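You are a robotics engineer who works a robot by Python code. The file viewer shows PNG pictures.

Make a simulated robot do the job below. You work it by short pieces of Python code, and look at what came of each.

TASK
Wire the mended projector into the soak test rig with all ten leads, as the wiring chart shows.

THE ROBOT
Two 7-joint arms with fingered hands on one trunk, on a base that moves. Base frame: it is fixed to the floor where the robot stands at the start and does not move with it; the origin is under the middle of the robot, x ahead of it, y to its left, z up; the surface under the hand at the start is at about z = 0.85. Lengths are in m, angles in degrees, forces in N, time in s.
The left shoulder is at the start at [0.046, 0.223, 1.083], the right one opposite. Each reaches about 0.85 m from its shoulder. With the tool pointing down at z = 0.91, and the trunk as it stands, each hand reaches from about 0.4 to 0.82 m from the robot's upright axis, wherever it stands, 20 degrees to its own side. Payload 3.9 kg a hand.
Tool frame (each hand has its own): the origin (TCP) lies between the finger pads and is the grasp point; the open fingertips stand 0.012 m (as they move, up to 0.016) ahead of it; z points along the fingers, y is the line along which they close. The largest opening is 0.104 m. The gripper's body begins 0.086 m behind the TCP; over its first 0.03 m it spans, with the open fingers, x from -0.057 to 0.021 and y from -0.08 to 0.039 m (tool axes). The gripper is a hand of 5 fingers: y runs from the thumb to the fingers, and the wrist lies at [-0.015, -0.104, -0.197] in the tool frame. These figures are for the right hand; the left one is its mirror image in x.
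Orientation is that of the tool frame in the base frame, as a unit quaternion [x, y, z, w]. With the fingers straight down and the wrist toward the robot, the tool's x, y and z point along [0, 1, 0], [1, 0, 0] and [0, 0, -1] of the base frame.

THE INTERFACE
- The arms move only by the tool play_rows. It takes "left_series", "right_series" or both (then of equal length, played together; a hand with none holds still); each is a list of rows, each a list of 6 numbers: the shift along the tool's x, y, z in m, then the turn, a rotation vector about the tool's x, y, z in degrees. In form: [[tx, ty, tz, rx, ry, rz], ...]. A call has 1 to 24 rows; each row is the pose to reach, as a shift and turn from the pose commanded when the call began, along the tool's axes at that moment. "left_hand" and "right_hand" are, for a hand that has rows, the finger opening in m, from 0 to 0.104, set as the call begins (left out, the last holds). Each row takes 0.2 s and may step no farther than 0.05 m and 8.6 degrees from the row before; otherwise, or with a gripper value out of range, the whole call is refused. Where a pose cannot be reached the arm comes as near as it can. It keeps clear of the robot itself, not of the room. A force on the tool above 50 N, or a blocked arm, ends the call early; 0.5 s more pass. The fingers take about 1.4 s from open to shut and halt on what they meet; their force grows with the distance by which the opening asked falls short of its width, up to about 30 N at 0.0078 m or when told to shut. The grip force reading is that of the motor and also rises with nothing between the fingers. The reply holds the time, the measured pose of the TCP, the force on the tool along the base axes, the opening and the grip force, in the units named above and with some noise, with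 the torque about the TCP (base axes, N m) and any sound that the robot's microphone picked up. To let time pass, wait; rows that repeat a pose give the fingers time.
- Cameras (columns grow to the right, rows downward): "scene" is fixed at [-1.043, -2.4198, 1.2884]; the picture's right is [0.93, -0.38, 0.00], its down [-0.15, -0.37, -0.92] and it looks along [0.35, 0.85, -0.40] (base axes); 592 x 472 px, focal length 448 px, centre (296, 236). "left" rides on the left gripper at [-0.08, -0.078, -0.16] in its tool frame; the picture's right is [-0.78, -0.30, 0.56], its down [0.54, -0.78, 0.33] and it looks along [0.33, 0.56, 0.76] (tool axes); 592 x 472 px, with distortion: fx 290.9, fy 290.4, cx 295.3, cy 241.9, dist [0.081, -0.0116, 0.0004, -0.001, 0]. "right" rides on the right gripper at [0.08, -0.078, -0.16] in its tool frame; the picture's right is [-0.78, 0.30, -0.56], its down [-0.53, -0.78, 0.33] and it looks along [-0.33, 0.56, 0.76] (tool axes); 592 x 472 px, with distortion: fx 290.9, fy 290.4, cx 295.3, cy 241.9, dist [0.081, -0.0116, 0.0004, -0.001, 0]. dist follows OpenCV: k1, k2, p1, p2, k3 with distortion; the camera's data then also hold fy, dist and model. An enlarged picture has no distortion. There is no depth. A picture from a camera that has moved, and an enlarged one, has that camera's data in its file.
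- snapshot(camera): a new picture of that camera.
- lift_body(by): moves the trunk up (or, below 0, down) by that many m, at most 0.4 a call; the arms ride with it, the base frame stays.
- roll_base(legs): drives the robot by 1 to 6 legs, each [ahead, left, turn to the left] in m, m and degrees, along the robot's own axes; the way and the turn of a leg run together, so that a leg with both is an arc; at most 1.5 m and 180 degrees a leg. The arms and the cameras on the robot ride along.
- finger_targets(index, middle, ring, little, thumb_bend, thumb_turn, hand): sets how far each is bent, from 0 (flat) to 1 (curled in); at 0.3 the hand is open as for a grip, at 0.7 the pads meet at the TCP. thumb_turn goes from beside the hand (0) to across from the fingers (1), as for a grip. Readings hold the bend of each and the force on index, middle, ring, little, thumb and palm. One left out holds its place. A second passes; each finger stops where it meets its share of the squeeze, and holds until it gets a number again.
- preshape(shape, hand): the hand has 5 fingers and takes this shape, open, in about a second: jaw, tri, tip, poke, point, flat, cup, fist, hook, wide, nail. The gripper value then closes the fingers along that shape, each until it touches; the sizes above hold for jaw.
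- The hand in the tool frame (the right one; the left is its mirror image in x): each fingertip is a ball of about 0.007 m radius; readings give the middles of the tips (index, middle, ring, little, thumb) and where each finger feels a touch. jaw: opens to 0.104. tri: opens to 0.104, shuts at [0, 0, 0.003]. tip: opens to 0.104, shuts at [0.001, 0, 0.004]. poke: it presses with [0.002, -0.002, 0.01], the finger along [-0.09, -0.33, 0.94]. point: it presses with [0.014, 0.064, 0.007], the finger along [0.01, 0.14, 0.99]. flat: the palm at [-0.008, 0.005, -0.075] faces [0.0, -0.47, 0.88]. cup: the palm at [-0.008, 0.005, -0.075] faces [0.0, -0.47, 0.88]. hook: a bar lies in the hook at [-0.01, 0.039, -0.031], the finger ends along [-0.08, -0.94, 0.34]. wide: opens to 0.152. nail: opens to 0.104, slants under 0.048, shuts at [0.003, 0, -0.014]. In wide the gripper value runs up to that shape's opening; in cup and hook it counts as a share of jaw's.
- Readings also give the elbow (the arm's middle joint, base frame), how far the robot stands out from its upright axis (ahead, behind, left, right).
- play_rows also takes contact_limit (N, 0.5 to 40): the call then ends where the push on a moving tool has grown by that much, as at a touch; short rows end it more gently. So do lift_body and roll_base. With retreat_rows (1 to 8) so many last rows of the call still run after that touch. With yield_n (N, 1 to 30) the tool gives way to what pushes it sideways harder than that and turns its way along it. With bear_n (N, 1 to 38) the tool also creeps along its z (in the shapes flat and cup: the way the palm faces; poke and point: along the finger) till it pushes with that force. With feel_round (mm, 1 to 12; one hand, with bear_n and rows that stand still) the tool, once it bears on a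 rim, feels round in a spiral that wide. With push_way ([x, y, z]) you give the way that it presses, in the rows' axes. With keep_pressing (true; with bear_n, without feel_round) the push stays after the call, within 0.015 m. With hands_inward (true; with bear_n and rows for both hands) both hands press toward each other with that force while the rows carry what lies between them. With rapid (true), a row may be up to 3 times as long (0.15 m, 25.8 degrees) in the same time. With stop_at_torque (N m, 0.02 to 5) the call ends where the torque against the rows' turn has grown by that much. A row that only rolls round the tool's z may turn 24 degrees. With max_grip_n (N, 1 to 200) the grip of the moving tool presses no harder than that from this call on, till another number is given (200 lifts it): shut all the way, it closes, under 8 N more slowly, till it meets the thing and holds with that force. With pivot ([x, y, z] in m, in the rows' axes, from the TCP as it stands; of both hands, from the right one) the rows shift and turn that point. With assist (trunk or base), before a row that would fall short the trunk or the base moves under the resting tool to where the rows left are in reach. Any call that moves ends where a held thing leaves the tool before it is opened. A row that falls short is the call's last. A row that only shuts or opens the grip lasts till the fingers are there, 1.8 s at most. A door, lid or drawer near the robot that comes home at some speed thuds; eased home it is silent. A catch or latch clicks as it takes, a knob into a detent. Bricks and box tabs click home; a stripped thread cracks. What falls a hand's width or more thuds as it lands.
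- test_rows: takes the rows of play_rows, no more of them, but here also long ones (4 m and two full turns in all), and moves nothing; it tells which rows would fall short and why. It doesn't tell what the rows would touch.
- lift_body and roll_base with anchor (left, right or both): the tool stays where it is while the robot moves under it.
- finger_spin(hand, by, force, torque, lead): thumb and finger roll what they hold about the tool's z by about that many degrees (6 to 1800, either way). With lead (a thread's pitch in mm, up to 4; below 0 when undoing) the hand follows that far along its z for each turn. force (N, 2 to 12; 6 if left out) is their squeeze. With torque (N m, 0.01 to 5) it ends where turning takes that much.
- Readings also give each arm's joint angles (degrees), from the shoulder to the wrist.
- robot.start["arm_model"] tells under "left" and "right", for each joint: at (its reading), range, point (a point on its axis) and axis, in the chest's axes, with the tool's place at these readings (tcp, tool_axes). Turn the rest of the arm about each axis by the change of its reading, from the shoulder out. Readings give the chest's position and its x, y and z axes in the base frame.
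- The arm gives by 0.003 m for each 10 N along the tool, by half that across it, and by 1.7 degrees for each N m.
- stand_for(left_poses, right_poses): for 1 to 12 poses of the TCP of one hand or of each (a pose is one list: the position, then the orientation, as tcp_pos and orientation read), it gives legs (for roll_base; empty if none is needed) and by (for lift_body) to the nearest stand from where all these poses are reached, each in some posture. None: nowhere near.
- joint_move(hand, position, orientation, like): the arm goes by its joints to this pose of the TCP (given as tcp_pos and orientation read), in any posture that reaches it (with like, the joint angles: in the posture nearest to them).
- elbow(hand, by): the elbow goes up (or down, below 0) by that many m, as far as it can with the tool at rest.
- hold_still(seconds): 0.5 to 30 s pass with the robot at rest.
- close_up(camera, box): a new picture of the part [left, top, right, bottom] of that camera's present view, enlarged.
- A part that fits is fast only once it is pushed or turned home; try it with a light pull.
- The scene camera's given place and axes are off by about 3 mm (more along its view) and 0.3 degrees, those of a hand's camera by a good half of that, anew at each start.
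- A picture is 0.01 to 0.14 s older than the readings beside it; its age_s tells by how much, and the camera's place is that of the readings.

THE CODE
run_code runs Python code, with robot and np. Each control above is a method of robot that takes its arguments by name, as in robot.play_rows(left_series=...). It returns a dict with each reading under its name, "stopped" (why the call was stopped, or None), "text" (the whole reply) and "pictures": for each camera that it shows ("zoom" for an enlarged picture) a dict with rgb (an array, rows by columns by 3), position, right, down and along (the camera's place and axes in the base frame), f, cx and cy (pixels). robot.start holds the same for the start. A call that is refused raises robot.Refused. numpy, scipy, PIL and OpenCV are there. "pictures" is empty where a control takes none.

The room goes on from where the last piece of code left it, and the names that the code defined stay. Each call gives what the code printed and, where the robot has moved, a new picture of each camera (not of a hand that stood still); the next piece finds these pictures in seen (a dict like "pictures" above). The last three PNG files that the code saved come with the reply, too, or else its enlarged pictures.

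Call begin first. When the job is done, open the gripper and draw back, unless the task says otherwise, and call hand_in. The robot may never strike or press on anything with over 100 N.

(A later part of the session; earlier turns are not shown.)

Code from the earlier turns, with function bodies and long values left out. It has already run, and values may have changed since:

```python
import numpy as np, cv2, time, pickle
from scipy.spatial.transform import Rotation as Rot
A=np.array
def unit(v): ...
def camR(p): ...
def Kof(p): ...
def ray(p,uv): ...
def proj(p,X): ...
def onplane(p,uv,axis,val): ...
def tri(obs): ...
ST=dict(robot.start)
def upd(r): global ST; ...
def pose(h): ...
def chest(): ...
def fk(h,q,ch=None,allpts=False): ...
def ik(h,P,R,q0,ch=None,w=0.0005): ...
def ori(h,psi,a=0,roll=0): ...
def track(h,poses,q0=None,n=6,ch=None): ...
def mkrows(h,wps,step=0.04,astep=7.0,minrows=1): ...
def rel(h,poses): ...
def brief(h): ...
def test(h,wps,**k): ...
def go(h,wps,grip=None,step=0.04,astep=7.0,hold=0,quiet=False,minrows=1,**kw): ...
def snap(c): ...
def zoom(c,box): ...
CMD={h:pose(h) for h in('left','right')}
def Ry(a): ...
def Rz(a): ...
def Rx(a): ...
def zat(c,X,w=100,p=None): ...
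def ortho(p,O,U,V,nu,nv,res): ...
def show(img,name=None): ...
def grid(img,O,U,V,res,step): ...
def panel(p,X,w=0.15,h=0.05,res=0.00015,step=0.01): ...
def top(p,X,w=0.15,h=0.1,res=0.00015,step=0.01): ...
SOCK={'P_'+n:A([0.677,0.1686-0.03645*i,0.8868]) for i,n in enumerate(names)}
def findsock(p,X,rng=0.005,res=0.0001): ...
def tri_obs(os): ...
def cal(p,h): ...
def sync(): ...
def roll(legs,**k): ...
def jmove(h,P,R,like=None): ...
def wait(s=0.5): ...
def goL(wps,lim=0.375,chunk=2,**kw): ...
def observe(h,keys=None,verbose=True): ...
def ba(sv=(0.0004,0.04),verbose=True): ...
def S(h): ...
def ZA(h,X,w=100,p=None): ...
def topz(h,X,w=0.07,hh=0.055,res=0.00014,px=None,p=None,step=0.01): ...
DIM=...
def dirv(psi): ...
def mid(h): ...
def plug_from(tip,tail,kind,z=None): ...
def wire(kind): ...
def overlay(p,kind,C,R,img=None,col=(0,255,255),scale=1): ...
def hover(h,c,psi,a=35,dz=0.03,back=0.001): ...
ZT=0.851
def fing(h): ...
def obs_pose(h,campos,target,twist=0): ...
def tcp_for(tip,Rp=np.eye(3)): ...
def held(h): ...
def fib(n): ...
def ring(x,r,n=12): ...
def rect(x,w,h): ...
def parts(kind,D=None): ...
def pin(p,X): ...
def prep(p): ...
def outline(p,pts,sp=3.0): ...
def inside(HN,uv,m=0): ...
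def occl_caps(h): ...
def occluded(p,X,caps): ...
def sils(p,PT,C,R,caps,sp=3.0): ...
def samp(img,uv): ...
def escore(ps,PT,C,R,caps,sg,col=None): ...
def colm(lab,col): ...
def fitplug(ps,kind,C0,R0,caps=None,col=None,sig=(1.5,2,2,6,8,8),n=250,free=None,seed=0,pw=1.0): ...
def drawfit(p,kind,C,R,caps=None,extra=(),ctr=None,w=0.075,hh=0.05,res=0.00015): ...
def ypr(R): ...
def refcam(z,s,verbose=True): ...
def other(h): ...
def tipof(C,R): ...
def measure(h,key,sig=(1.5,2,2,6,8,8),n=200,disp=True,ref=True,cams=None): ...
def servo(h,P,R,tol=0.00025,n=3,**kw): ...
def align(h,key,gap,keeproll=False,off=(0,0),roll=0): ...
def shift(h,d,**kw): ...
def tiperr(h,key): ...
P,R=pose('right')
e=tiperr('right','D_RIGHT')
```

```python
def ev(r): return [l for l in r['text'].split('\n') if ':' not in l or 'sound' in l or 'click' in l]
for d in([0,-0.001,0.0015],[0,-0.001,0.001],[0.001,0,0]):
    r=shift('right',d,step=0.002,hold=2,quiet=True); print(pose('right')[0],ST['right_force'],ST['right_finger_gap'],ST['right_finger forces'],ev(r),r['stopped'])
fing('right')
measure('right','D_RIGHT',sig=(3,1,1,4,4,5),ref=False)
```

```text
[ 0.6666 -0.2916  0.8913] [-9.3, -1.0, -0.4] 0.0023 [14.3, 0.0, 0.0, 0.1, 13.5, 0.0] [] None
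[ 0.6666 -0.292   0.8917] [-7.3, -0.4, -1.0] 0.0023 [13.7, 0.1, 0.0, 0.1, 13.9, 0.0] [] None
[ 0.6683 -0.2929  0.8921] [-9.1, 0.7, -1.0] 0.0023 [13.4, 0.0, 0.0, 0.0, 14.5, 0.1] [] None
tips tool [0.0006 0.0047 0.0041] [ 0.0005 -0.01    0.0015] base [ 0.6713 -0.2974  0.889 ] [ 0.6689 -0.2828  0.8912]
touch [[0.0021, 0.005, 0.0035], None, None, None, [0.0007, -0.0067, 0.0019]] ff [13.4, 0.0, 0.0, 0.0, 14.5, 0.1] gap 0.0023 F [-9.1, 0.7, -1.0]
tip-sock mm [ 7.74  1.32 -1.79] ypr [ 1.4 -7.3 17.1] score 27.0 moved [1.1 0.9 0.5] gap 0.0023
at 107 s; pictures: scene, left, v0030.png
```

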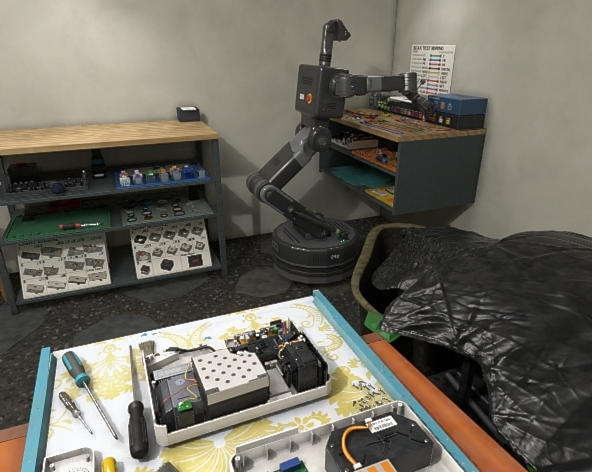

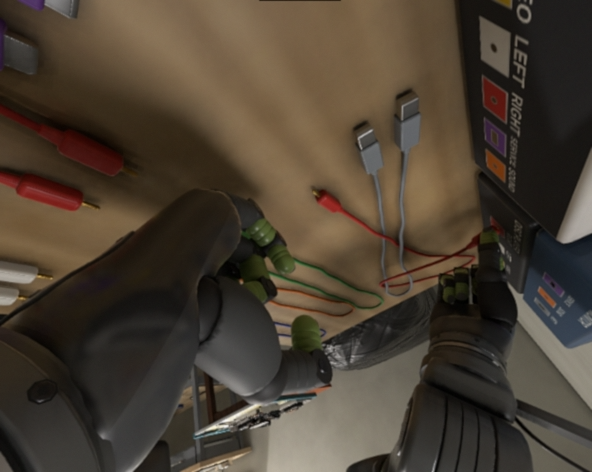

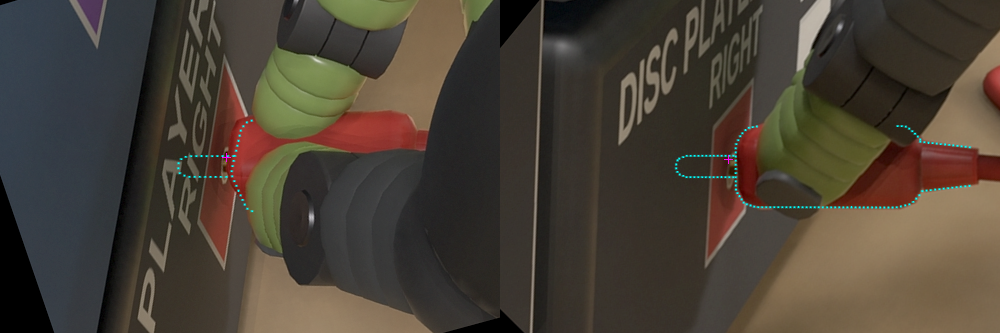

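```python
shift('right',[-0.002,0,0],hold=1)
shift('right',[0,0,0],grip=0.028,hold=2); fing('right')
shift('right',[-0.012,0,0.022],step=0.008,hold=1); wait()
def inspect(key,kind,col,cams=('right','left'),depth=None,disp=True,sig=(2,.7,.7,4,4,15),R0=np.eye(3)):
    s=SOCK[key]; D=DIM[kind]; C=s+[-D['L']/2-0.001,0,0]; ps=[]
    for c_ in cams:
        p=S(c_); d=np.linalg.norm(C-p['position']); ps.append(ZA(c_,C,max(99,0.085/d*291),p))
    Cf,Rf,sc=fitplug(ps,kind,C,R0,None,col,sig=sig,n=160)
    front=Cf+Rf[:,0]*D['L']/2
    print(key,'front-sock mm',((front-s)*1000).round(2),ypr(Rf),round(sc,1))
    if disp: show(np.hstack([drawfit(p,kind,Cf,Rf,None,[s],ctr=Cf+[0.004,0,0],w=0.06,hh=0.04,res=0.00012) for p in ps]))
    return Cf,Rf
inspect('D_RIGHT','rca','red')
```

```text
right P=[ 0.6679 -0.2929  0.892 ] F=[-6.3, 1.1, -1.7] gap=0.0023 gf=16.3 q=[98.8, 10.9, -102.1, 71.0, -129.1, 96.9, -21.0]
right P=[ 0.666  -0.2918  0.892 ] F=[-0.5, -0.3, 0.3] gap=0.0304 gf=0.1 q=[98.7, 10.9, -102.1, 71.4, -129.1, 97.3, -20.7]
tips tool [-0.0006  0.0218  0.004 ] [ 0.0002 -0.0219  0.0023] base [ 0.669  -0.3134  0.8882] [ 0.6661 -0.2698  0.8903]
touch [[0.0015, 0.004, 0.0042], None, None, None, [0.0006, -0.0082, 0.0015]] ff [0.0, 0.0, 0.0, 0.1, 0.1, 0.1] gap 0.0304 F [-0.5, -0.3, 0.3]
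right P=[ 0.6578 -0.2948  0.9154] F=[-0.6, -0.2, 0.0] gap=0.0304 gf=0.1 q=[101.1, 12.3, -101.0, 74.5, -127.7, 99.6, -20.9]
D_RIGHT front-sock mm [-2.45  0.7  -1.17] [-0.5 -1.2  3.2] 94.2
at 112 s; pictures: scene, right, left, v0031.png
```

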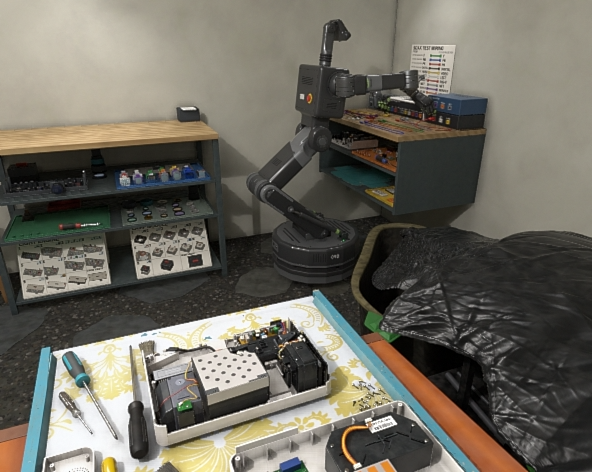

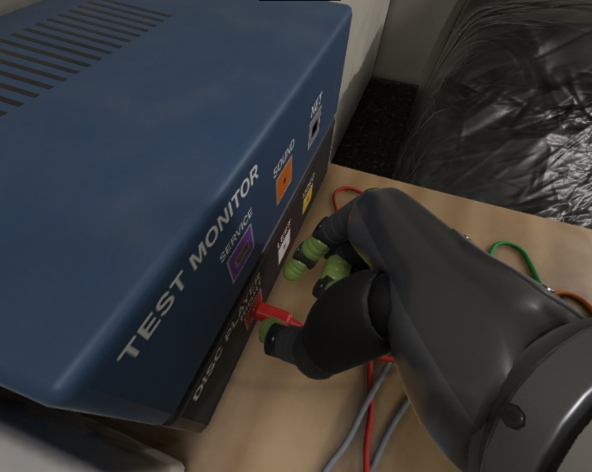

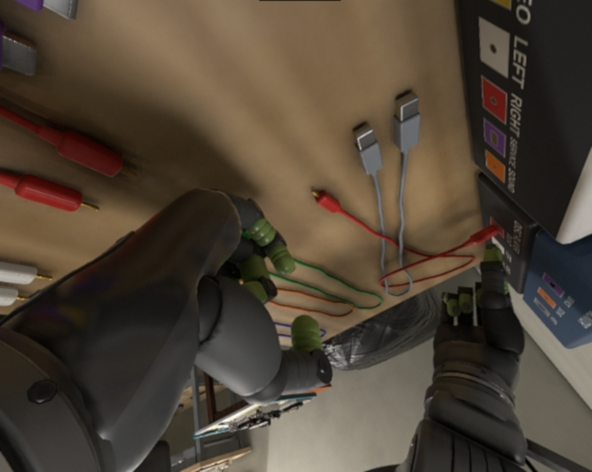

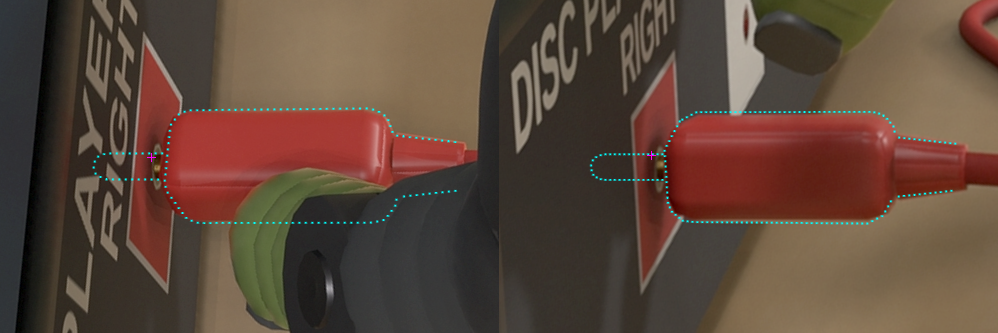

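```python
def upd(r):
    for k in('left_touch','right_touch'):
        if 'left_finger_gap' in r: ST.pop(k,None)
    for k,v in r.items():
        if k!='pictures': ST[k]=v
    return r
def pinch_at(h,X,R): return A(X)-R@mid(h),R
R=ori('right',0,35)
servo('right',*pinch_at('right',[0.6645,-0.2912,0.905],R),tol=0.0006)
servo('right',*pinch_at('right',[0.6645,-0.2912,0.8815],R),tol=0.0005,step=0.008)
shift('right',[0,0,0],grip=0.0,max_grip_n=20,hold=3); fing('right')
for i in range(5):
    r=shift('right',[0.0015,0,0],hold=1,quiet=True); print(pose('right')[0],ST['right_force'],ST['right_finger_gap'],ST['right_finger forces'],ev(r),r['stopped'])
    if abs(ST['right_force'][0])>13: break
fing('right')
inspect('D_RIGHT','rca','red')
```

```text
servo err mm [ 0.04 -0.35 -0.1 ] F [0.8, -0.5, -0.9]
servo err mm [ 0.54 -0.35 -1.1 ] F [-0.7, 0.3, 0.9]
right P=[ 0.6636 -0.2913  0.8829] F=[1.9, 0.2, 0.4] gap=0.0078 gf=20.0 q=[97.7, 9.1, -102.7, 69.5, -129.6, 99.1, -16.8]
tips tool [0.0014 0.0091 0.0037] [ 0.0004 -0.0121  0.0025] base [ 0.6668 -0.3004  0.8807] [ 0.6654 -0.2792  0.8811]
touch [[0.0007, 0.0052, 0.0031], None, None, None, [-0.0001, -0.0067, 0.0036]] ff [17.6, 0.0, 0.1, 0.0, 17.8, 0.1] gap 0.0078 F [1.9, 0.2, 0.4]
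[ 0.6639 -0.2914  0.8828] [-0.5, 0.0, 0.7] 0.0074 [17.7, 0.1, 0.0, 0.0, 17.8, 0.0] [] None
[ 0.6651 -0.2905  0.884 ] [-2.5, -0.1, -0.3] 0.0074 [17.8, 0.1, 0.1, 0.1, 18.0, 0.1] [] None
[ 0.6661 -0.2915  0.884 ] [-6.0, -0.8, -1.0] 0.0074 [18.2, 0.0, 0.1, 0.0, 17.8, 0.0] [] None
[ 0.6672 -0.2919  0.8842] [-8.9, -2.0, 0.5] 0.0074 [18.3, 0.0, 0.0, 0.1, 17.9, 0.1] [] None
[ 0.667  -0.2915  0.8838] [-9.8, -1.6, -0.5] 0.0074 [18.9, 0.0, 0.0, 0.0, 17.8, 0.0] [] None
tips tool [0.0007 0.009  0.004 ] [-0.0023 -0.0117  0.0025] base [ 0.6698 -0.3005  0.8809] [ 0.6666 -0.2798  0.8804]
touch [[0.0011, 0.0052, 0.0029], None, None, None, [-0.0013, -0.0081, 0.0027]] ff [18.9, 0.0, 0.0, 0.0, 17.8, 0.0] gap 0.0074 F [-9.8, -1.6, -0.5]
D_RIGHT front-sock mm [-0.69 -0.11 -1.87] [ 2.1 -0.2 -1.2] 23.7
at 122 s; pictures: scene, right, left, v0032.png
```

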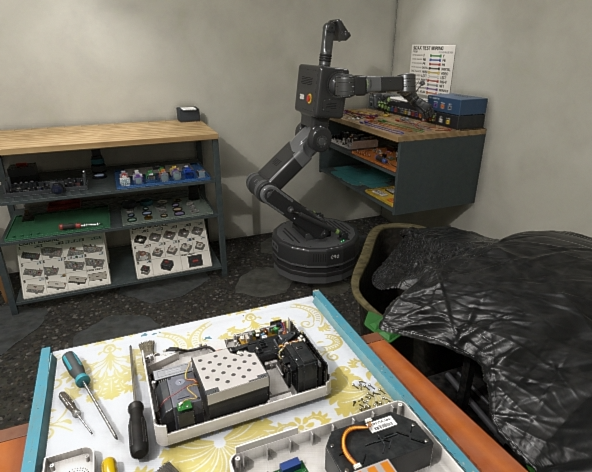

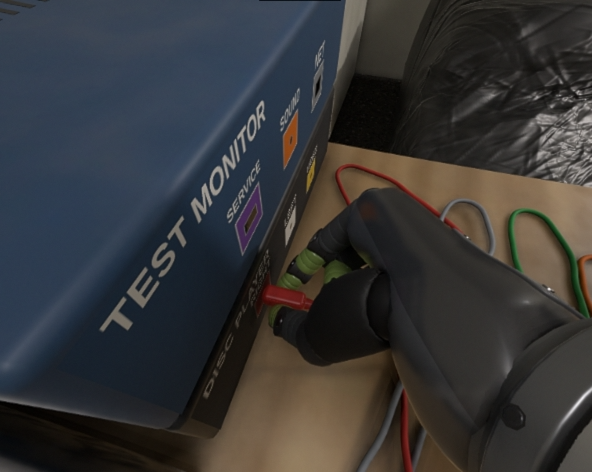

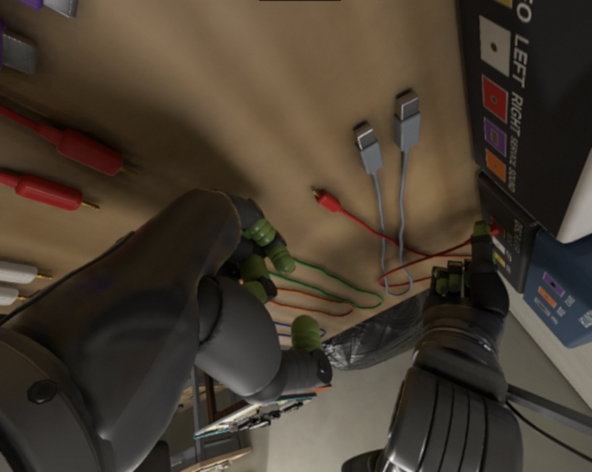

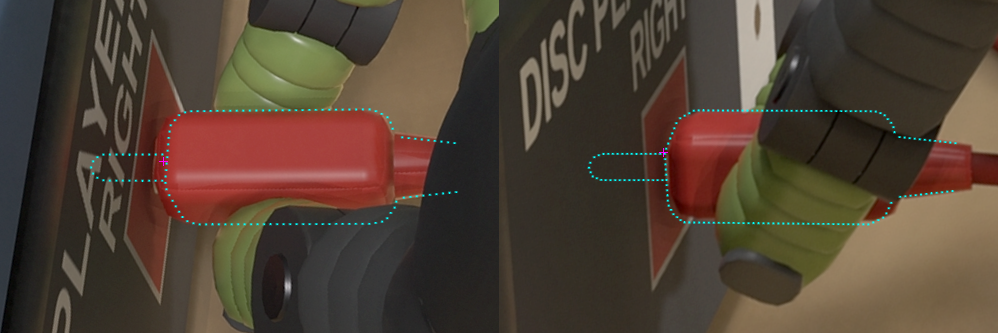

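```python
for i in range(2):
    r=shift('right',[0.0015,0,0],hold=1,quiet=True); print(pose('right')[0],ST['right_force'],ST['right_finger_gap'],ST['right_finger forces'],ev(r),r['stopped'])
    if abs(ST['right_force'][0])>13: break
shift('right',[-0.005,0,0],hold=1)
shift('right',[0,0,0],grip=0.028,hold=2)
shift('right',[-0.015,0,0.03],step=0.008,hold=1); wait()
inspect('D_RIGHT','rca','red')
for c_ in('left','right'):
    for k in('D_LEFT','M_SERVICE'):
        z=ZA(c_,SOCK[k],100); o=findsock(z,SOCK[k]); print(c_,k,o and ((o[0]-SOCK[k])*1000,o[1]))
```

```text
[ 0.6679 -0.2919  0.8836] [-13.1, -1.6, 0.1] 0.008 [19.4, 0.0, 0.1, 0.0, 18.1, 0.0] [] None
right P=[ 0.6655 -0.2906  0.8842] F=[-5.6, -0.1, 0.6] gap=0.0073 gf=20.2 q=[97.6, 8.5, -102.8, 68.2, -129.4, 98.7, -17.4]
right P=[ 0.6657 -0.2908  0.884 ] F=[-0.6, -0.1, -0.5] gap=0.0294 gf=0.0 q=[97.7, 8.7, -102.8, 68.6, -129.6, 98.7, -17.2]
right P=[ 0.6535 -0.2919  0.9143] F=[-0.4, -0.3, -0.4] gap=0.0294 gf=0.1 q=[100.7, 10.6, -101.4, 73.6, -127.7, 102.4, -16.8]
D_RIGHT front-sock mm [-0.71  1.39 -1.15] [6.  2.8 8.8] 77.5
left D_LEFT (array([ 0.    , -3.1084, -2.6317]), 0.6292302012443542)
left M_SERVICE (array([ 0.    , -1.6133, -1.7707]), 0.705392599105835)
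right D_LEFT (array([0.    , 1.2187, 2.7227]), 0.9189107418060303)
right M_SERVICE (array([0.    , 0.7386, 2.1953]), 0.6582555770874023)
at 128 s; pictures: scene, right, left, v0033.png
```

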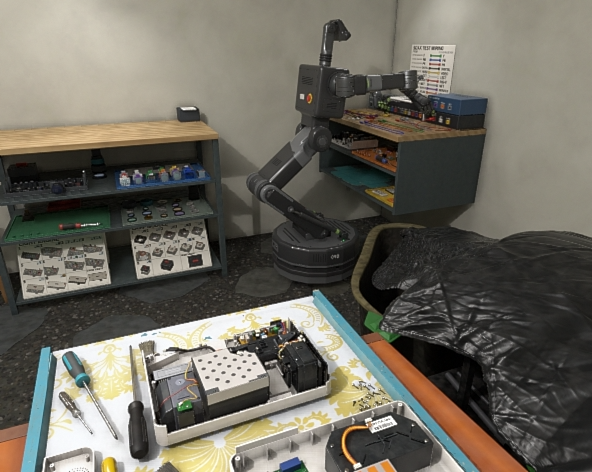

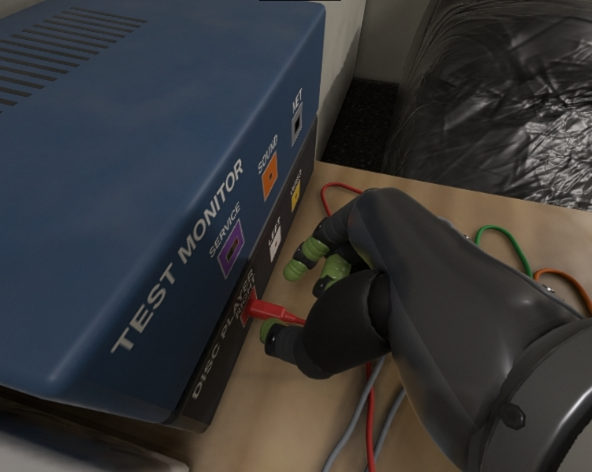

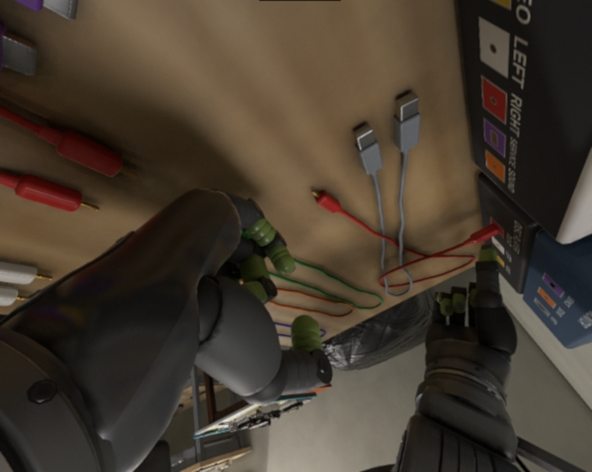

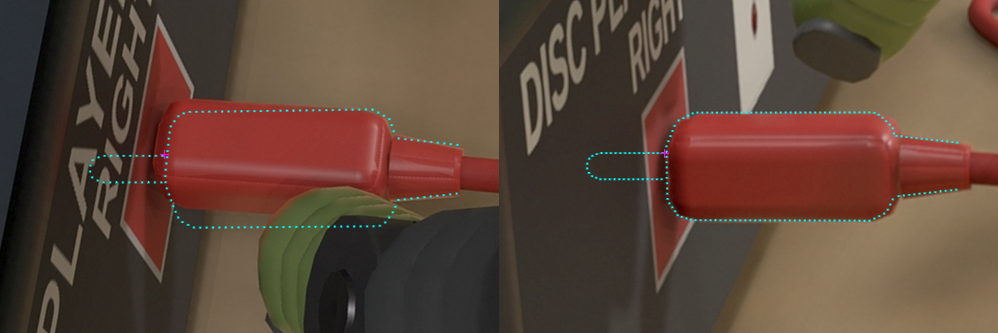

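```python
DONE=['D_RIGHT']
shift('right',[-0.04,0,0.03])
P,R=obs_pose('left',[0.53,0.22,1.02],[0.61,-0.09,0.87],0); print(P,track('left',[(P,R)]),test('left',[(P,R)]))
```

```text
right P=[ 0.612  -0.2936  0.9439] F=[0.4, -1.1, -0.4] gap=0.0294 gf=0.1 q=[106.5, 14.1, -102.3, 85.5, -121.9, 107.4, -11.2]
[0.4721 0.058  0.9278] [(array([ 63.,  72., -56., 100., 122., -69., 117.]), np.float64(0.0), array([0.1492, 0.3501, 1.0349]))] every row is in reach
left fingertips at the last pose, as now bent (base frame): [[0.471, 0.077, 0.909], [0.456, 0.105, 0.938], [0.439, 0.11, 0.942], [0.427, 0.116, 0.943], [0.472, 0.074, 0.954]]
at 129 s; pictures: scene, right, left
```

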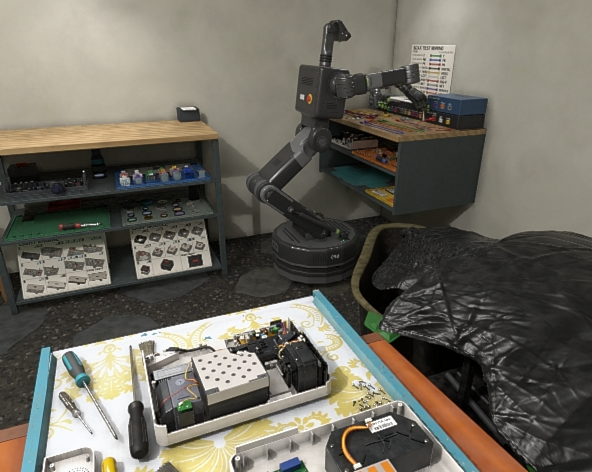

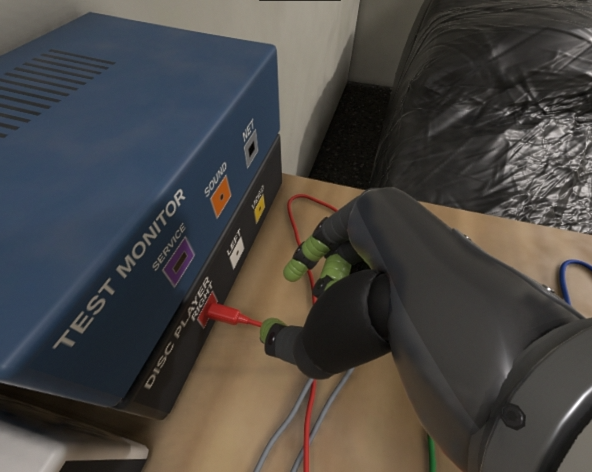

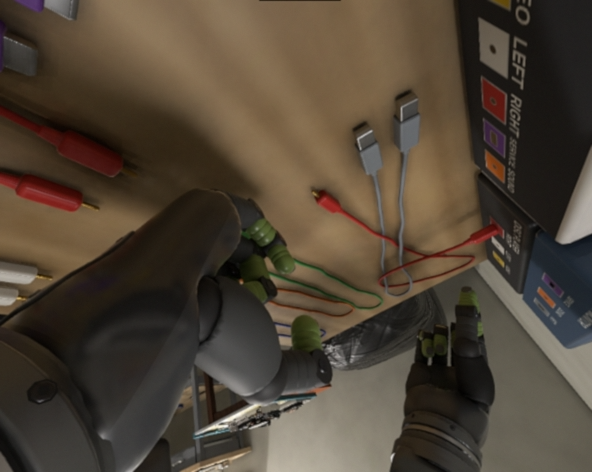

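```python
P,R=obs_pose('left',[0.55,0.21,1.02],[0.57,-0.1,0.87],0)
goL([(P,R)]); wait()
def preshape(h,shape): upd(robot.preshape(shape=shape,hand=h))
preshape('right','nail')
go('right',[([0.55,-0.2,0.95],ori('right',60,30))],grip=0.026)
print(ST['right_fingertips'],ST['right_finger_gap'])
go('right',[([0.55,-0.12,0.90],ori('right',85,25))]); wait()
def locate(h,kind,col,c,psi,sig=(4,4,0.3,8,1,1),disp=True,cams=None,n=250):
    c=A([c[0],c[1],ZT+DIM[kind]['H']/2]); ps=[]
    for c_ in cams or [h]:
        p=S(c_); d=np.linalg.norm(c-p['position']); ps.append(ZA(c_,c,max(99,0.09/d*291),p))
    caps=occl_caps(h); sg=list(sig); sg=[sg[0],sg[1],sg[2],sg[5],sg[4],sg[3]]
    C,R,sc=fitplug(ps,kind,c,Rz(psi),caps,col,sig=sg,n=n)
    print('plug at',C,ypr(R),round(sc,1))
    if disp: show(np.hstack([drawfit(p,kind,C,R,caps,ctr=C) for p in ps]))
    return C,ypr(R)[0]
p=S('right'); show(top(p,[0.56,-0.12,0.857],0.25,0.2,0.0004,0.02))
```

```text
left P=[0.4653 0.066  0.9292] F=[-0.2, 0.5, 0.4] gap=0.0304 gf=0.0 q=[65.5, 67.5, -56.0, 92.5, 123.6, -80.7, 107.0] [0.1685, 0.3401, 1.032]
right P=[ 0.55   -0.2026  0.9514] F=[-0.7, 0.1, 0.1] gap=0.0262 gf=0.0 q=[112.6, 27.8, -104.1, 110.6, -126.2, 72.7, -47.8]
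[[0.0013, 0.0199, -0.0145], [-0.0093, -0.0041, -0.0468], [-0.0251, -0.0071, -0.0563], [-0.0368, -0.008, -0.0627], [0.0027, -0.0214, -0.0139]] 0.0262
right P=[ 0.5492 -0.1215  0.9019] F=[0.4, 0.1, 0.1] gap=0.0263 gf=0.0 q=[107.0, 19.8, -105.8, 99.8, -124.6, 55.3, -70.3]
at 137 s; pictures: scene, right, left, v0034.png
```

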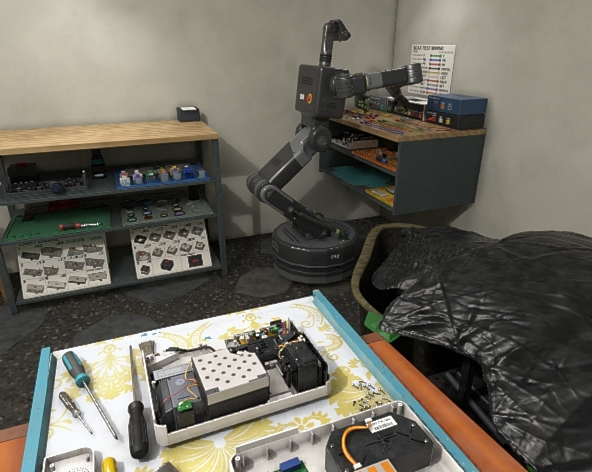

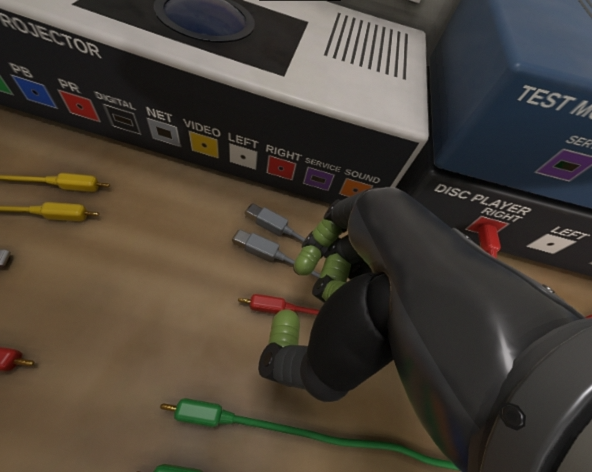

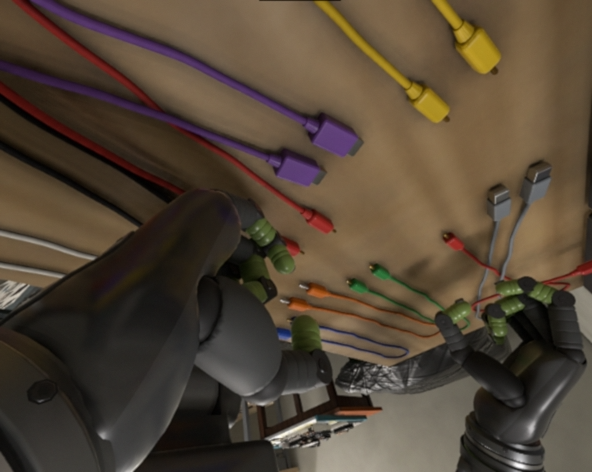

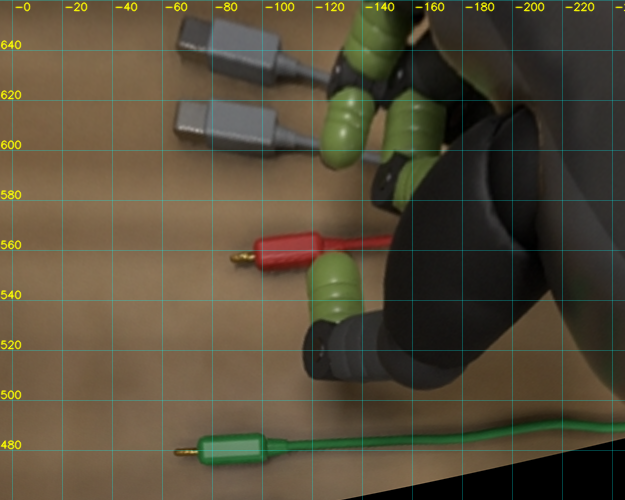

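```python
def toolview(h,cam,w=0.13,hh=0.10,res=0.00025,ctr=(0,0,-0.02),U=(0,1,0),V=(0,0,1)):
    P,R=pose(h); X=P+R@A(ctr); p=S(cam); d=np.linalg.norm(X-p['position']); z=ZA(cam,X,max(99,1.5*w/d*291),p)
    im=ortho(z,X,R@A(U,float),R@A(V,float),int(w/res),int(hh/res),res)
    im=(255*(im/255.)**0.7).astype('u1')
    return grid(im,ctr,U,V,res,0.01)
go('right',[([0.55,-0.12,0.93],ori('right',90,20))],grip=0.014,hold=3); wait()
ims=[]
for sh in('nail','tip','tri','jaw'):
    preshape('right',sh) if sh!='nail' else None
    shift('right',[0,0,0],grip=0.014,hold=4,quiet=True); print(sh,ST['right_fingertips'],ST['right_finger_gap'],ST['right_bend'])
    ims.append(toolview('right','left'))
show(np.vstack([np.hstack(ims[:2]),np.hstack(ims[2:])]))
```

```text
right P=[ 0.5501 -0.119   0.9327] F=[0.5, -0.2, 0.2] gap=0.0133 gf=0.1 q=[111.5, 18.4, -104.8, 97.0, -115.2, 56.1, -82.2]
nail [[0.003, 0.0133, -0.0132], [-0.0086, -0.004, -0.047], [-0.0248, -0.0067, -0.0549], [-0.0361, -0.0078, -0.0626], [0.0023, -0.0153, -0.0148]] 0.0138 [0.73, 0.93, 0.95, 0.96, 0.5, 1.0]
tip [[0.0005, 0.0143, 0.0043], [-0.0086, -0.004, -0.047], [-0.0248, -0.0067, -0.0549], [-0.0361, -0.0078, -0.0626], [0.0, -0.0139, 0.003]] 0.0142 [0.64, 0.93, 0.95, 0.96, 0.65, 1.0]
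tri [[0.0084, 0.0138, 0.0043], [-0.009, 0.0139, 0.004], [-0.0248, -0.0067, -0.0549], [-0.0361, -0.0078, -0.0626], [0.0005, -0.0145, 0.0028]] 0.013 [0.64, 0.65, 0.95, 0.96, 0.65, 1.0]
jaw [[0.0056, 0.0137, 0.0037], [-0.0109, 0.0136, 0.0034], [-0.0272, 0.0154, 0.0003], [-0.0433, 0.017, -0.0121], [-0.0001, -0.015, 0.0023]] 0.012 [0.65, 0.64, 0.64, 0.64, 0.66, 1.0]
at 151 s; pictures: scene, right, v0035.png
```

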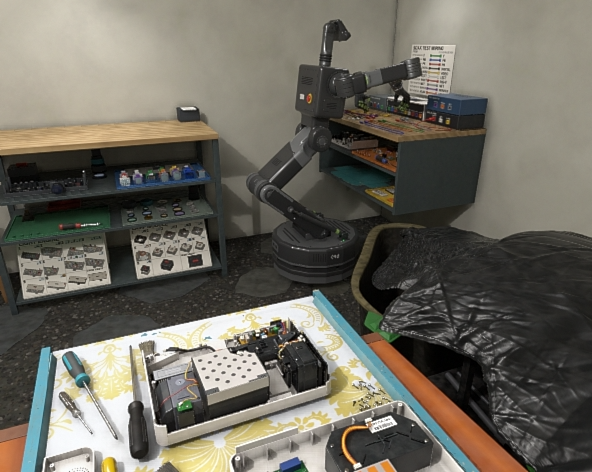

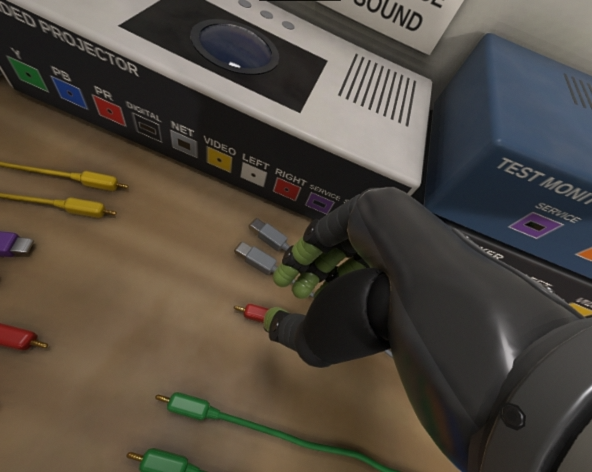

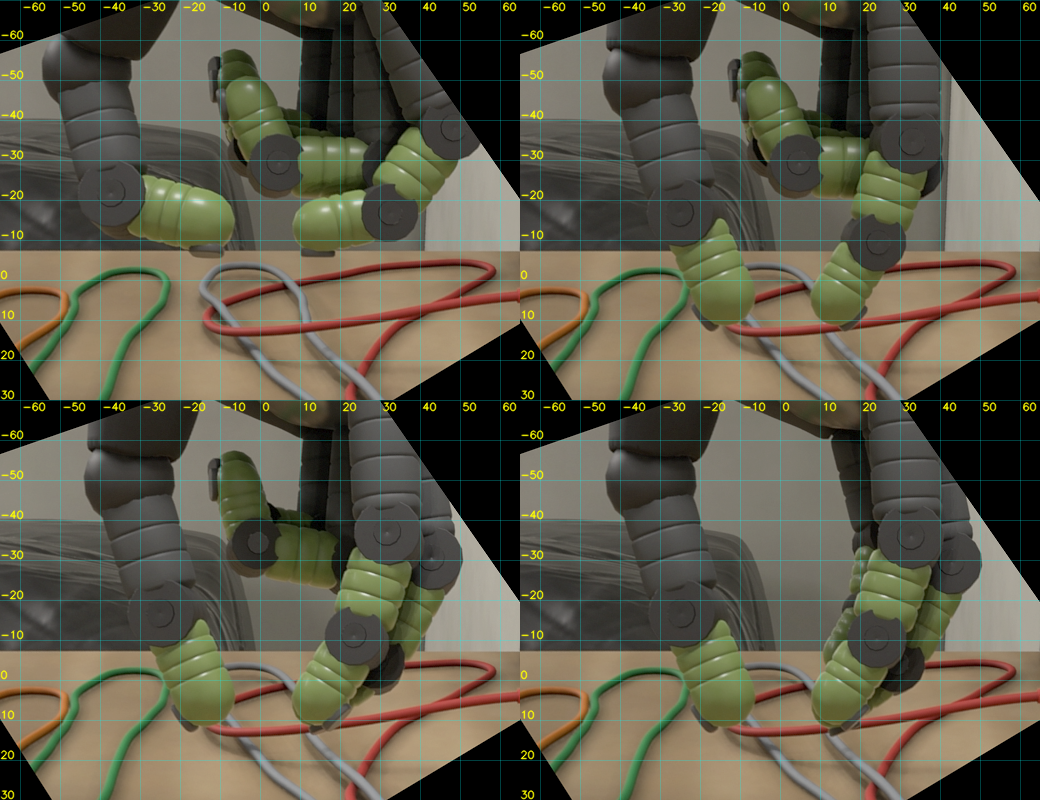

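```python
preshape('right','tip'); shift('right',[0,0,0],grip=0.022,hold=3,quiet=True)
go('right',[hover('right',[0.559,-0.111],96,a=25,dz=0.022)]); wait()
c,psi=locate('right','rca','red',[0.559,-0.111],96,cams=['right','left'])
def grasp(h,c,psi,a=25,press=4,force=9,back=0.001,yaw=0,roll=0):
    R=ori(h,psi+yaw,a,roll); X=A([c[0],c[1],ZT+0.0175])-dirv(psi)*back
    P=X-R@mid(h); Pm=pose(h)[0]
    go(h,[(P+[0,0,0.008],R)],quiet=True,hold=1); Pm=pose(h)[0]; e=P-Pm; e[2]=-0.008
    shift(h,e,quiet=True,hold=1)
    e=P-pose(h)[0]; r=shift(h,[e[0],e[1],-0.014],step=0.003,contact_limit=press,quiet=True); fing(h)
    return r
grasp('right',c,psi)
r=shift('right',[0,0,-0.0008],hold=2,quiet=True); fing('right')
```

```text
right P=[ 0.5606 -0.1124  0.8866] F=[1.0, 0.7, -0.3] gap=0.0222 gf=0.1 q=[104.0, 20.2, -105.7, 93.7, -118.9, 44.7, -87.4]
plug at [ 0.5591 -0.1126  0.8558] [96.3 -0.7 -0.8] 44.7
tips tool [0.0001 0.0181 0.0039] [-0.0003 -0.0187  0.0027] base [ 0.5777 -0.1113  0.8602] [ 0.5412 -0.1162  0.8613]
touch [None, None, None, None, [-0.0062, -0.0211, 0.0104]] ff [0.1, 0.0, 0.0, 0.0, 0.8, 0.0] gap 0.0223 F [0.1, 0.9, -0.1]
tips tool [0.0001 0.0181 0.0039] [-0.0003 -0.0187  0.0027] base [ 0.5775 -0.1112  0.8601] [ 0.541  -0.1161  0.8612]
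touch [[-0.0049, 0.019, 0.0106], None, None, None, [-0.0062, -0.0198, 0.011]] ff [0.9, 0.0, 0.0, 0.0, 1.9, 0.1] gap 0.0223 F [0.0, -0.3, 3.2]
at 161 s; pictures: scene, right, v0036.png
```

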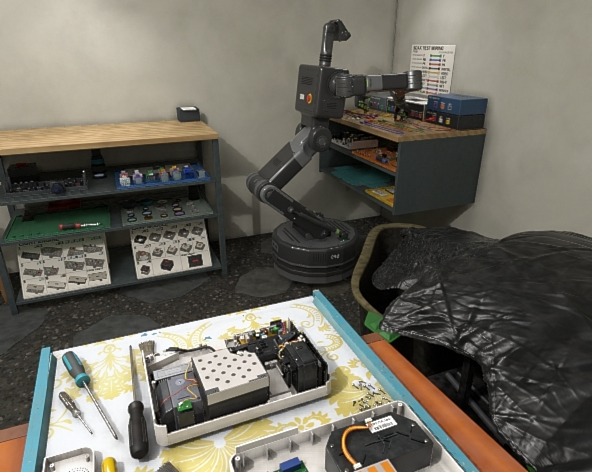

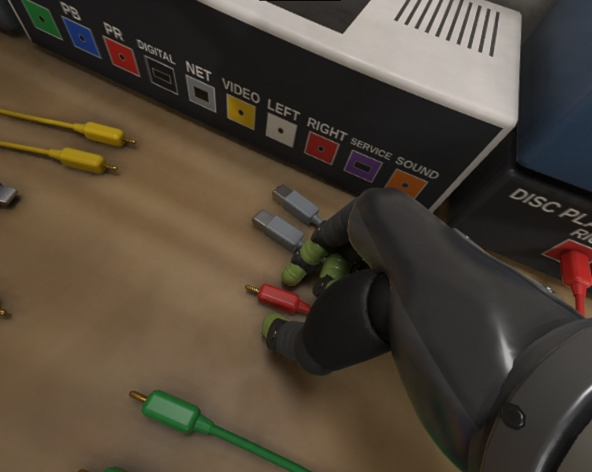

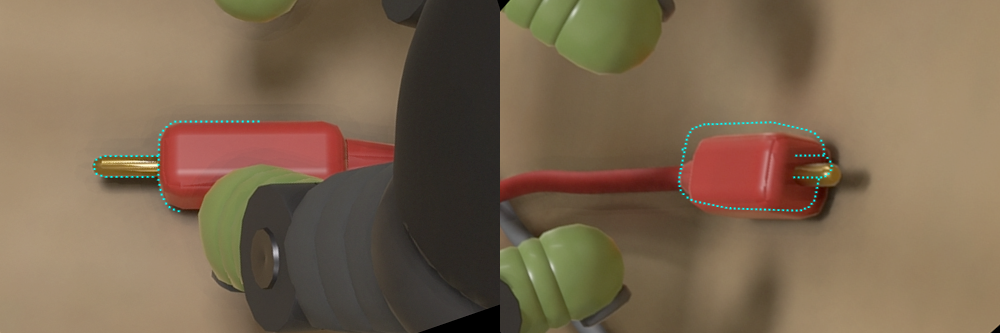

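```python
shift('right',[0,0,0.012],quiet=True)
grasp('right',c,psi,a=0)
r=shift('right',[0,0,-0.0008],hold=1,quiet=True); fing('right')
im0=toolview('right','left',0.06,0.045,0.00012,ctr=(0.0,0,0.0))
r=shift('right',[0,0,0],grip=0.0,max_grip_n=5,hold=2,quiet=True); fing('right')
im1=toolview('right','left',0.06,0.045,0.00012,ctr=(0.0,0,0.0))
show(np.hstack([im0,im1]))
```

```text
tips tool [0.0001 0.0181 0.0039] [ 0.0001 -0.0192  0.0033] base [ 0.5805 -0.1113  0.8586] [ 0.5434 -0.1154  0.8589]
touch [[0.0031, 0.0195, 0.0128], None, None, None, None] ff [0.6, 0.0, 0.1, 0.0, 0.0, 0.0] gap 0.0226 F [0.8, 0.2, 0.4]
tips tool [-0.0001  0.017   0.0028] [ 0.0001 -0.0192  0.0033] base [ 0.5773 -0.1114  0.8597] [ 0.5413 -0.1152  0.8589]
touch [None, None, None, None, [0.0045, -0.0223, 0.0117]] ff [0.1, 0.0, 0.1, 0.1, 2.1, 0.0] gap 0.0245 F [-0.4, 0.0, 2.0]
tips tool [0.0013 0.0116 0.0054] [ 0.0003 -0.0123  0.004 ] base [ 0.5717 -0.1104  0.8576] [ 0.5481 -0.1139  0.8588]
touch [[0.001, 0.0058, 0.0045], None, None, None, [0.001, -0.0091, 0.0055]] ff [5.5, 0.1, 0.1, 0.1, 8.1, 0.0] gap 0.0032 F [-1.1, -0.1, 3.0]
at 167 s; pictures: scene, right, v0037.png
```

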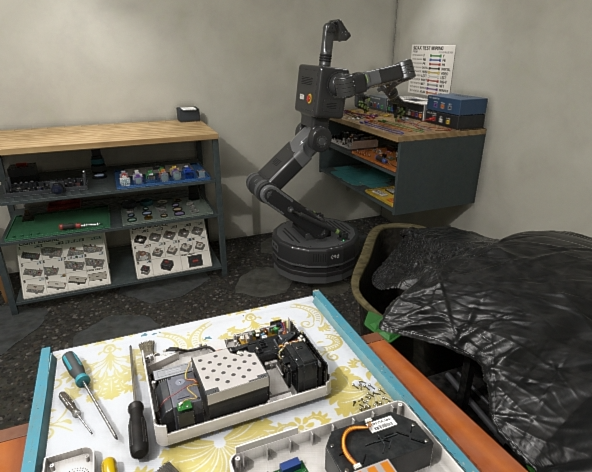

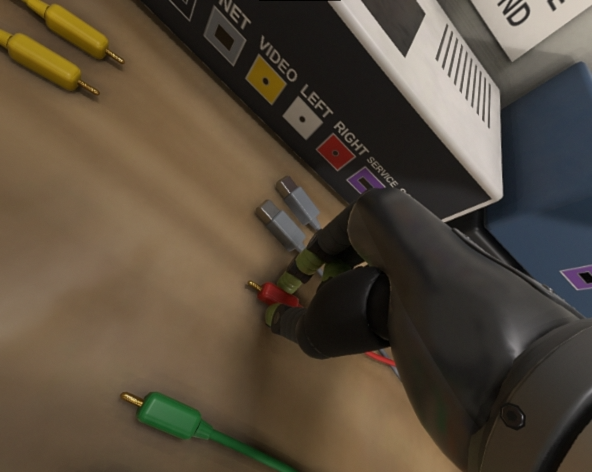

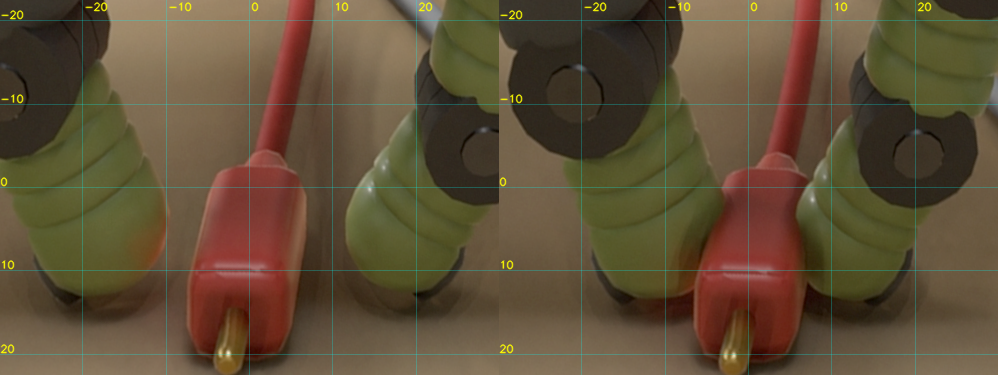

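```python
P0,R0=CMD['right']; m=mid('right'); X0=P0+R0@m
for a in(12,24,35):
    R=ori('right',psi,a); dz=0.001+0.0083*(np.cos(np.radians(a))-1)+0.006*np.sin(np.radians(a))
    go('right',[(X0+[0,0,dz]-R@m,R)],astep=4,quiet=True,hold=1); print(a); fing('right')
wait()
def lookfit(h,kind,col,C,Rp,cams,sig=(2,2,2,8,8,6),disp=True):
    ps=[]
    for c_ in cams:
        p=S(c_); d=np.linalg.norm(C-p['position']); ps.append(ZA(c_,C,max(99,0.09/d*291),p))
    caps=occl_caps(h); Cf,Rf,sc=fitplug(ps,kind,C,Rp,caps,col,sig=sig)
    print('plug',Cf,ypr(Rf),round(sc,1))
    if disp: show(np.hstack([drawfit(p,kind,Cf,Rf,caps,ctr=Cf) for p in ps]))
    return Cf,Rf
Cf,Rf=lookfit('right','rca','red',c,Rz(psi),['right','left'])
```

```text
12
tips tool [0.0013 0.0116 0.0054] [ 0.0001 -0.012   0.003 ] base [ 0.5717 -0.1096  0.8578] [ 0.5484 -0.1138  0.8599]
touch [[0.0008, 0.0062, 0.0039], None, None, None, [-0.0006, -0.0059, 0.0042]] ff [5.9, 0.0, 0.0, 0.1, 6.4, 0.0] gap 0.004 F [0.2, 0.0, 2.1]
24
tips tool [0.0005 0.0089 0.0043] [ 0.0004 -0.0085  0.003 ] base [ 0.5692 -0.1105  0.8591] [ 0.552  -0.113   0.8604]
touch [[0.0009, 0.0052, 0.004], None, None, None, [0.0002, -0.0059, 0.0024]] ff [4.2, 0.0, 0.0, 0.0, 4.2, 0.0] gap 0.0043 F [0.1, 0.4, -0.2]
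35
tips tool [0.0005 0.0089 0.0043] [-0.0001 -0.0101  0.003 ] base [ 0.5685 -0.1118  0.8588] [ 0.5498 -0.1152  0.8596]
touch [[0.0018, 0.0065, 0.0039], None, None, None, [0.0003, -0.006, 0.0027]] ff [4.6, 0.1, 0.0, 0.0, 4.8, 0.1] gap 0.0042 F [-0.3, -0.1, -0.1]
plug [ 0.5607 -0.1095  0.8582] [98.2  8.7 -8.2] 69.6
at 173 s; pictures: scene, right, v0038.png
```

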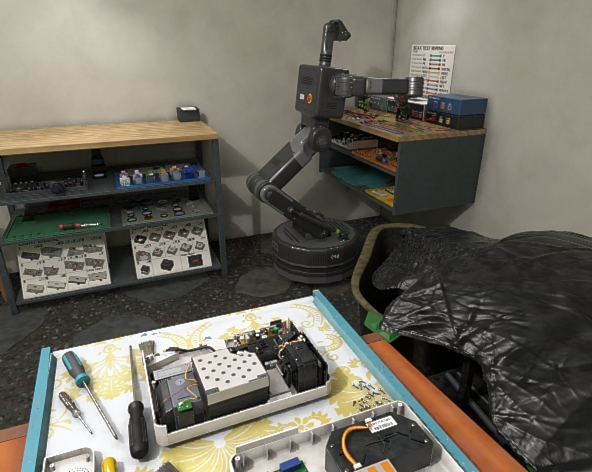

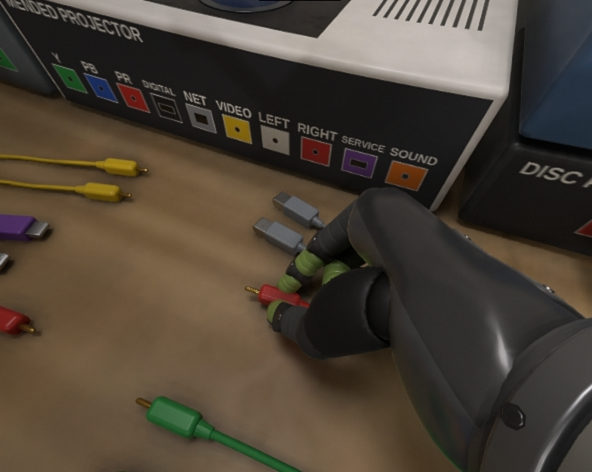

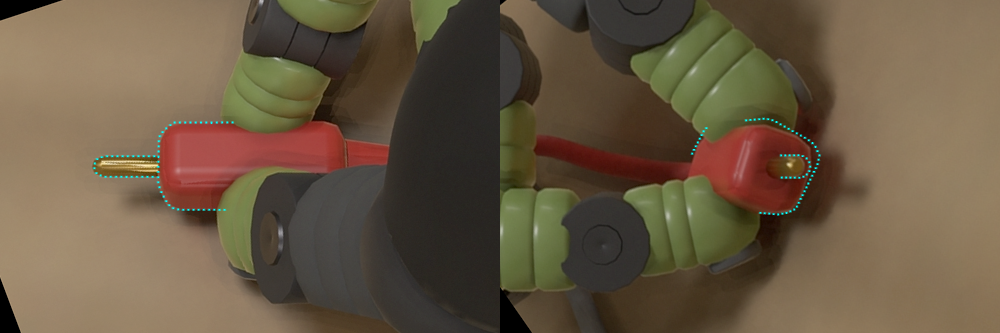

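```python
P,R=pose('right'); HOLD=dict(kind='rca',col='red',c=R.T@(Cf-P),R=R.T@Rf); print(HOLD)
Pk,Rk=CMD['right']
shift('right',[0,0,0.03],grip=0.0,max_grip_n=12,step=0.008,hold=1,quiet=True); fing('right')
P,R=CMD['right']
for ps_ in(-50,-80,-50):
    go('right',[(P,Rz(ps_)@R)],astep=5,hold=1,quiet=True); fing('right')
wait(2); fing('right')
Cf,Rf=lookfit('right','rca','red',*held('right'),['right','left'])
P,R=pose('right'); print(R.T@(Cf-P),np.degrees(Rot.from_matrix(HOLD['R'].T@R.T@Rf).as_rotvec()))
```

```text
{'kind': 'rca', 'col': 'red', 'c': array([0.0028, 0.0014, 0.0068]), 'R': array([[ 0.894 , -0.0923,  0.4384],
       [-0.0321, -0.9892, -0.1427],
       [ 0.4468,  0.1135, -0.8874]])}
tips tool [0.0013 0.0084 0.0037] [ 0.0006 -0.0089  0.0032] base [ 0.5691 -0.1123  0.8906] [ 0.552  -0.1151  0.8907]
touch [[0.0017, 0.0059, 0.0047], None, None, None, [-0.0001, -0.0058, 0.0032]] ff [11.2, 0.0, 0.1, 0.0, 11.2, 0.0] gap 0.0028 F [-0.7, -0.7, -0.5]
tips tool [0.0013 0.0084 0.0037] [ 0.0006 -0.0089  0.0032] base [ 0.5693 -0.1185  0.8909] [ 0.5561 -0.1072  0.8911]
touch [[0.0006, 0.0061, 0.0043], None, None, None, [-0.0002, -0.0058, 0.0036]] ff [11.6, 0.1, 0.0, 0.0, 11.3, 0.0] gap 0.0029 F [-0.2, 0.5, 0.3]
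tips tool [0.0013 0.0084 0.0037] [ 0.0006 -0.0089  0.0032] base [ 0.5676 -0.1221  0.8909] [ 0.5619 -0.1057  0.8909]
touch [[0.0011, 0.006, 0.0036], None, None, None, [0.0001, -0.0065, 0.0032]] ff [11.5, 0.1, 0.0, 0.0, 11.6, 0.1] gap 0.0029 F [-0.7, -0.1, -0.3]
tips tool [0.0013 0.0084 0.0037] [ 0.0008 -0.0089  0.0035] base [ 0.5702 -0.1179  0.891 ] [ 0.5573 -0.1064  0.8909]
touch [[0.0005, 0.0058, 0.0039], None, None, None, [0.0012, -0.006, 0.0035]] ff [11.2, 0.0, 0.0, 0.1, 11.2, 0.0] gap 0.0025 F [-0.3, 0.1, -0.3]
tips tool [0.0018 0.0075 0.0034] [-0.0004 -0.0092  0.0023] base [ 0.5702 -0.1171  0.8912] [ 0.5564 -0.1074  0.8909]
touch [[0.0006, 0.005, 0.0031], None, None, None, [-0.0002, -0.0067, 0.0031]] ff [12.1, 0.0, 0.0, 0.0, 12.0, 0.1] gap 0.0039 F [0.3, -0.1, -1.2]
plug [ 0.5653 -0.1095  0.8884] [ 53.4  13.9 -13.8] 79.1
[ 0.0019 -0.0012  0.0069] [-4.4727 -6.569   3.7331]
at 182 s; pictures: scene, right, v0039.png
```

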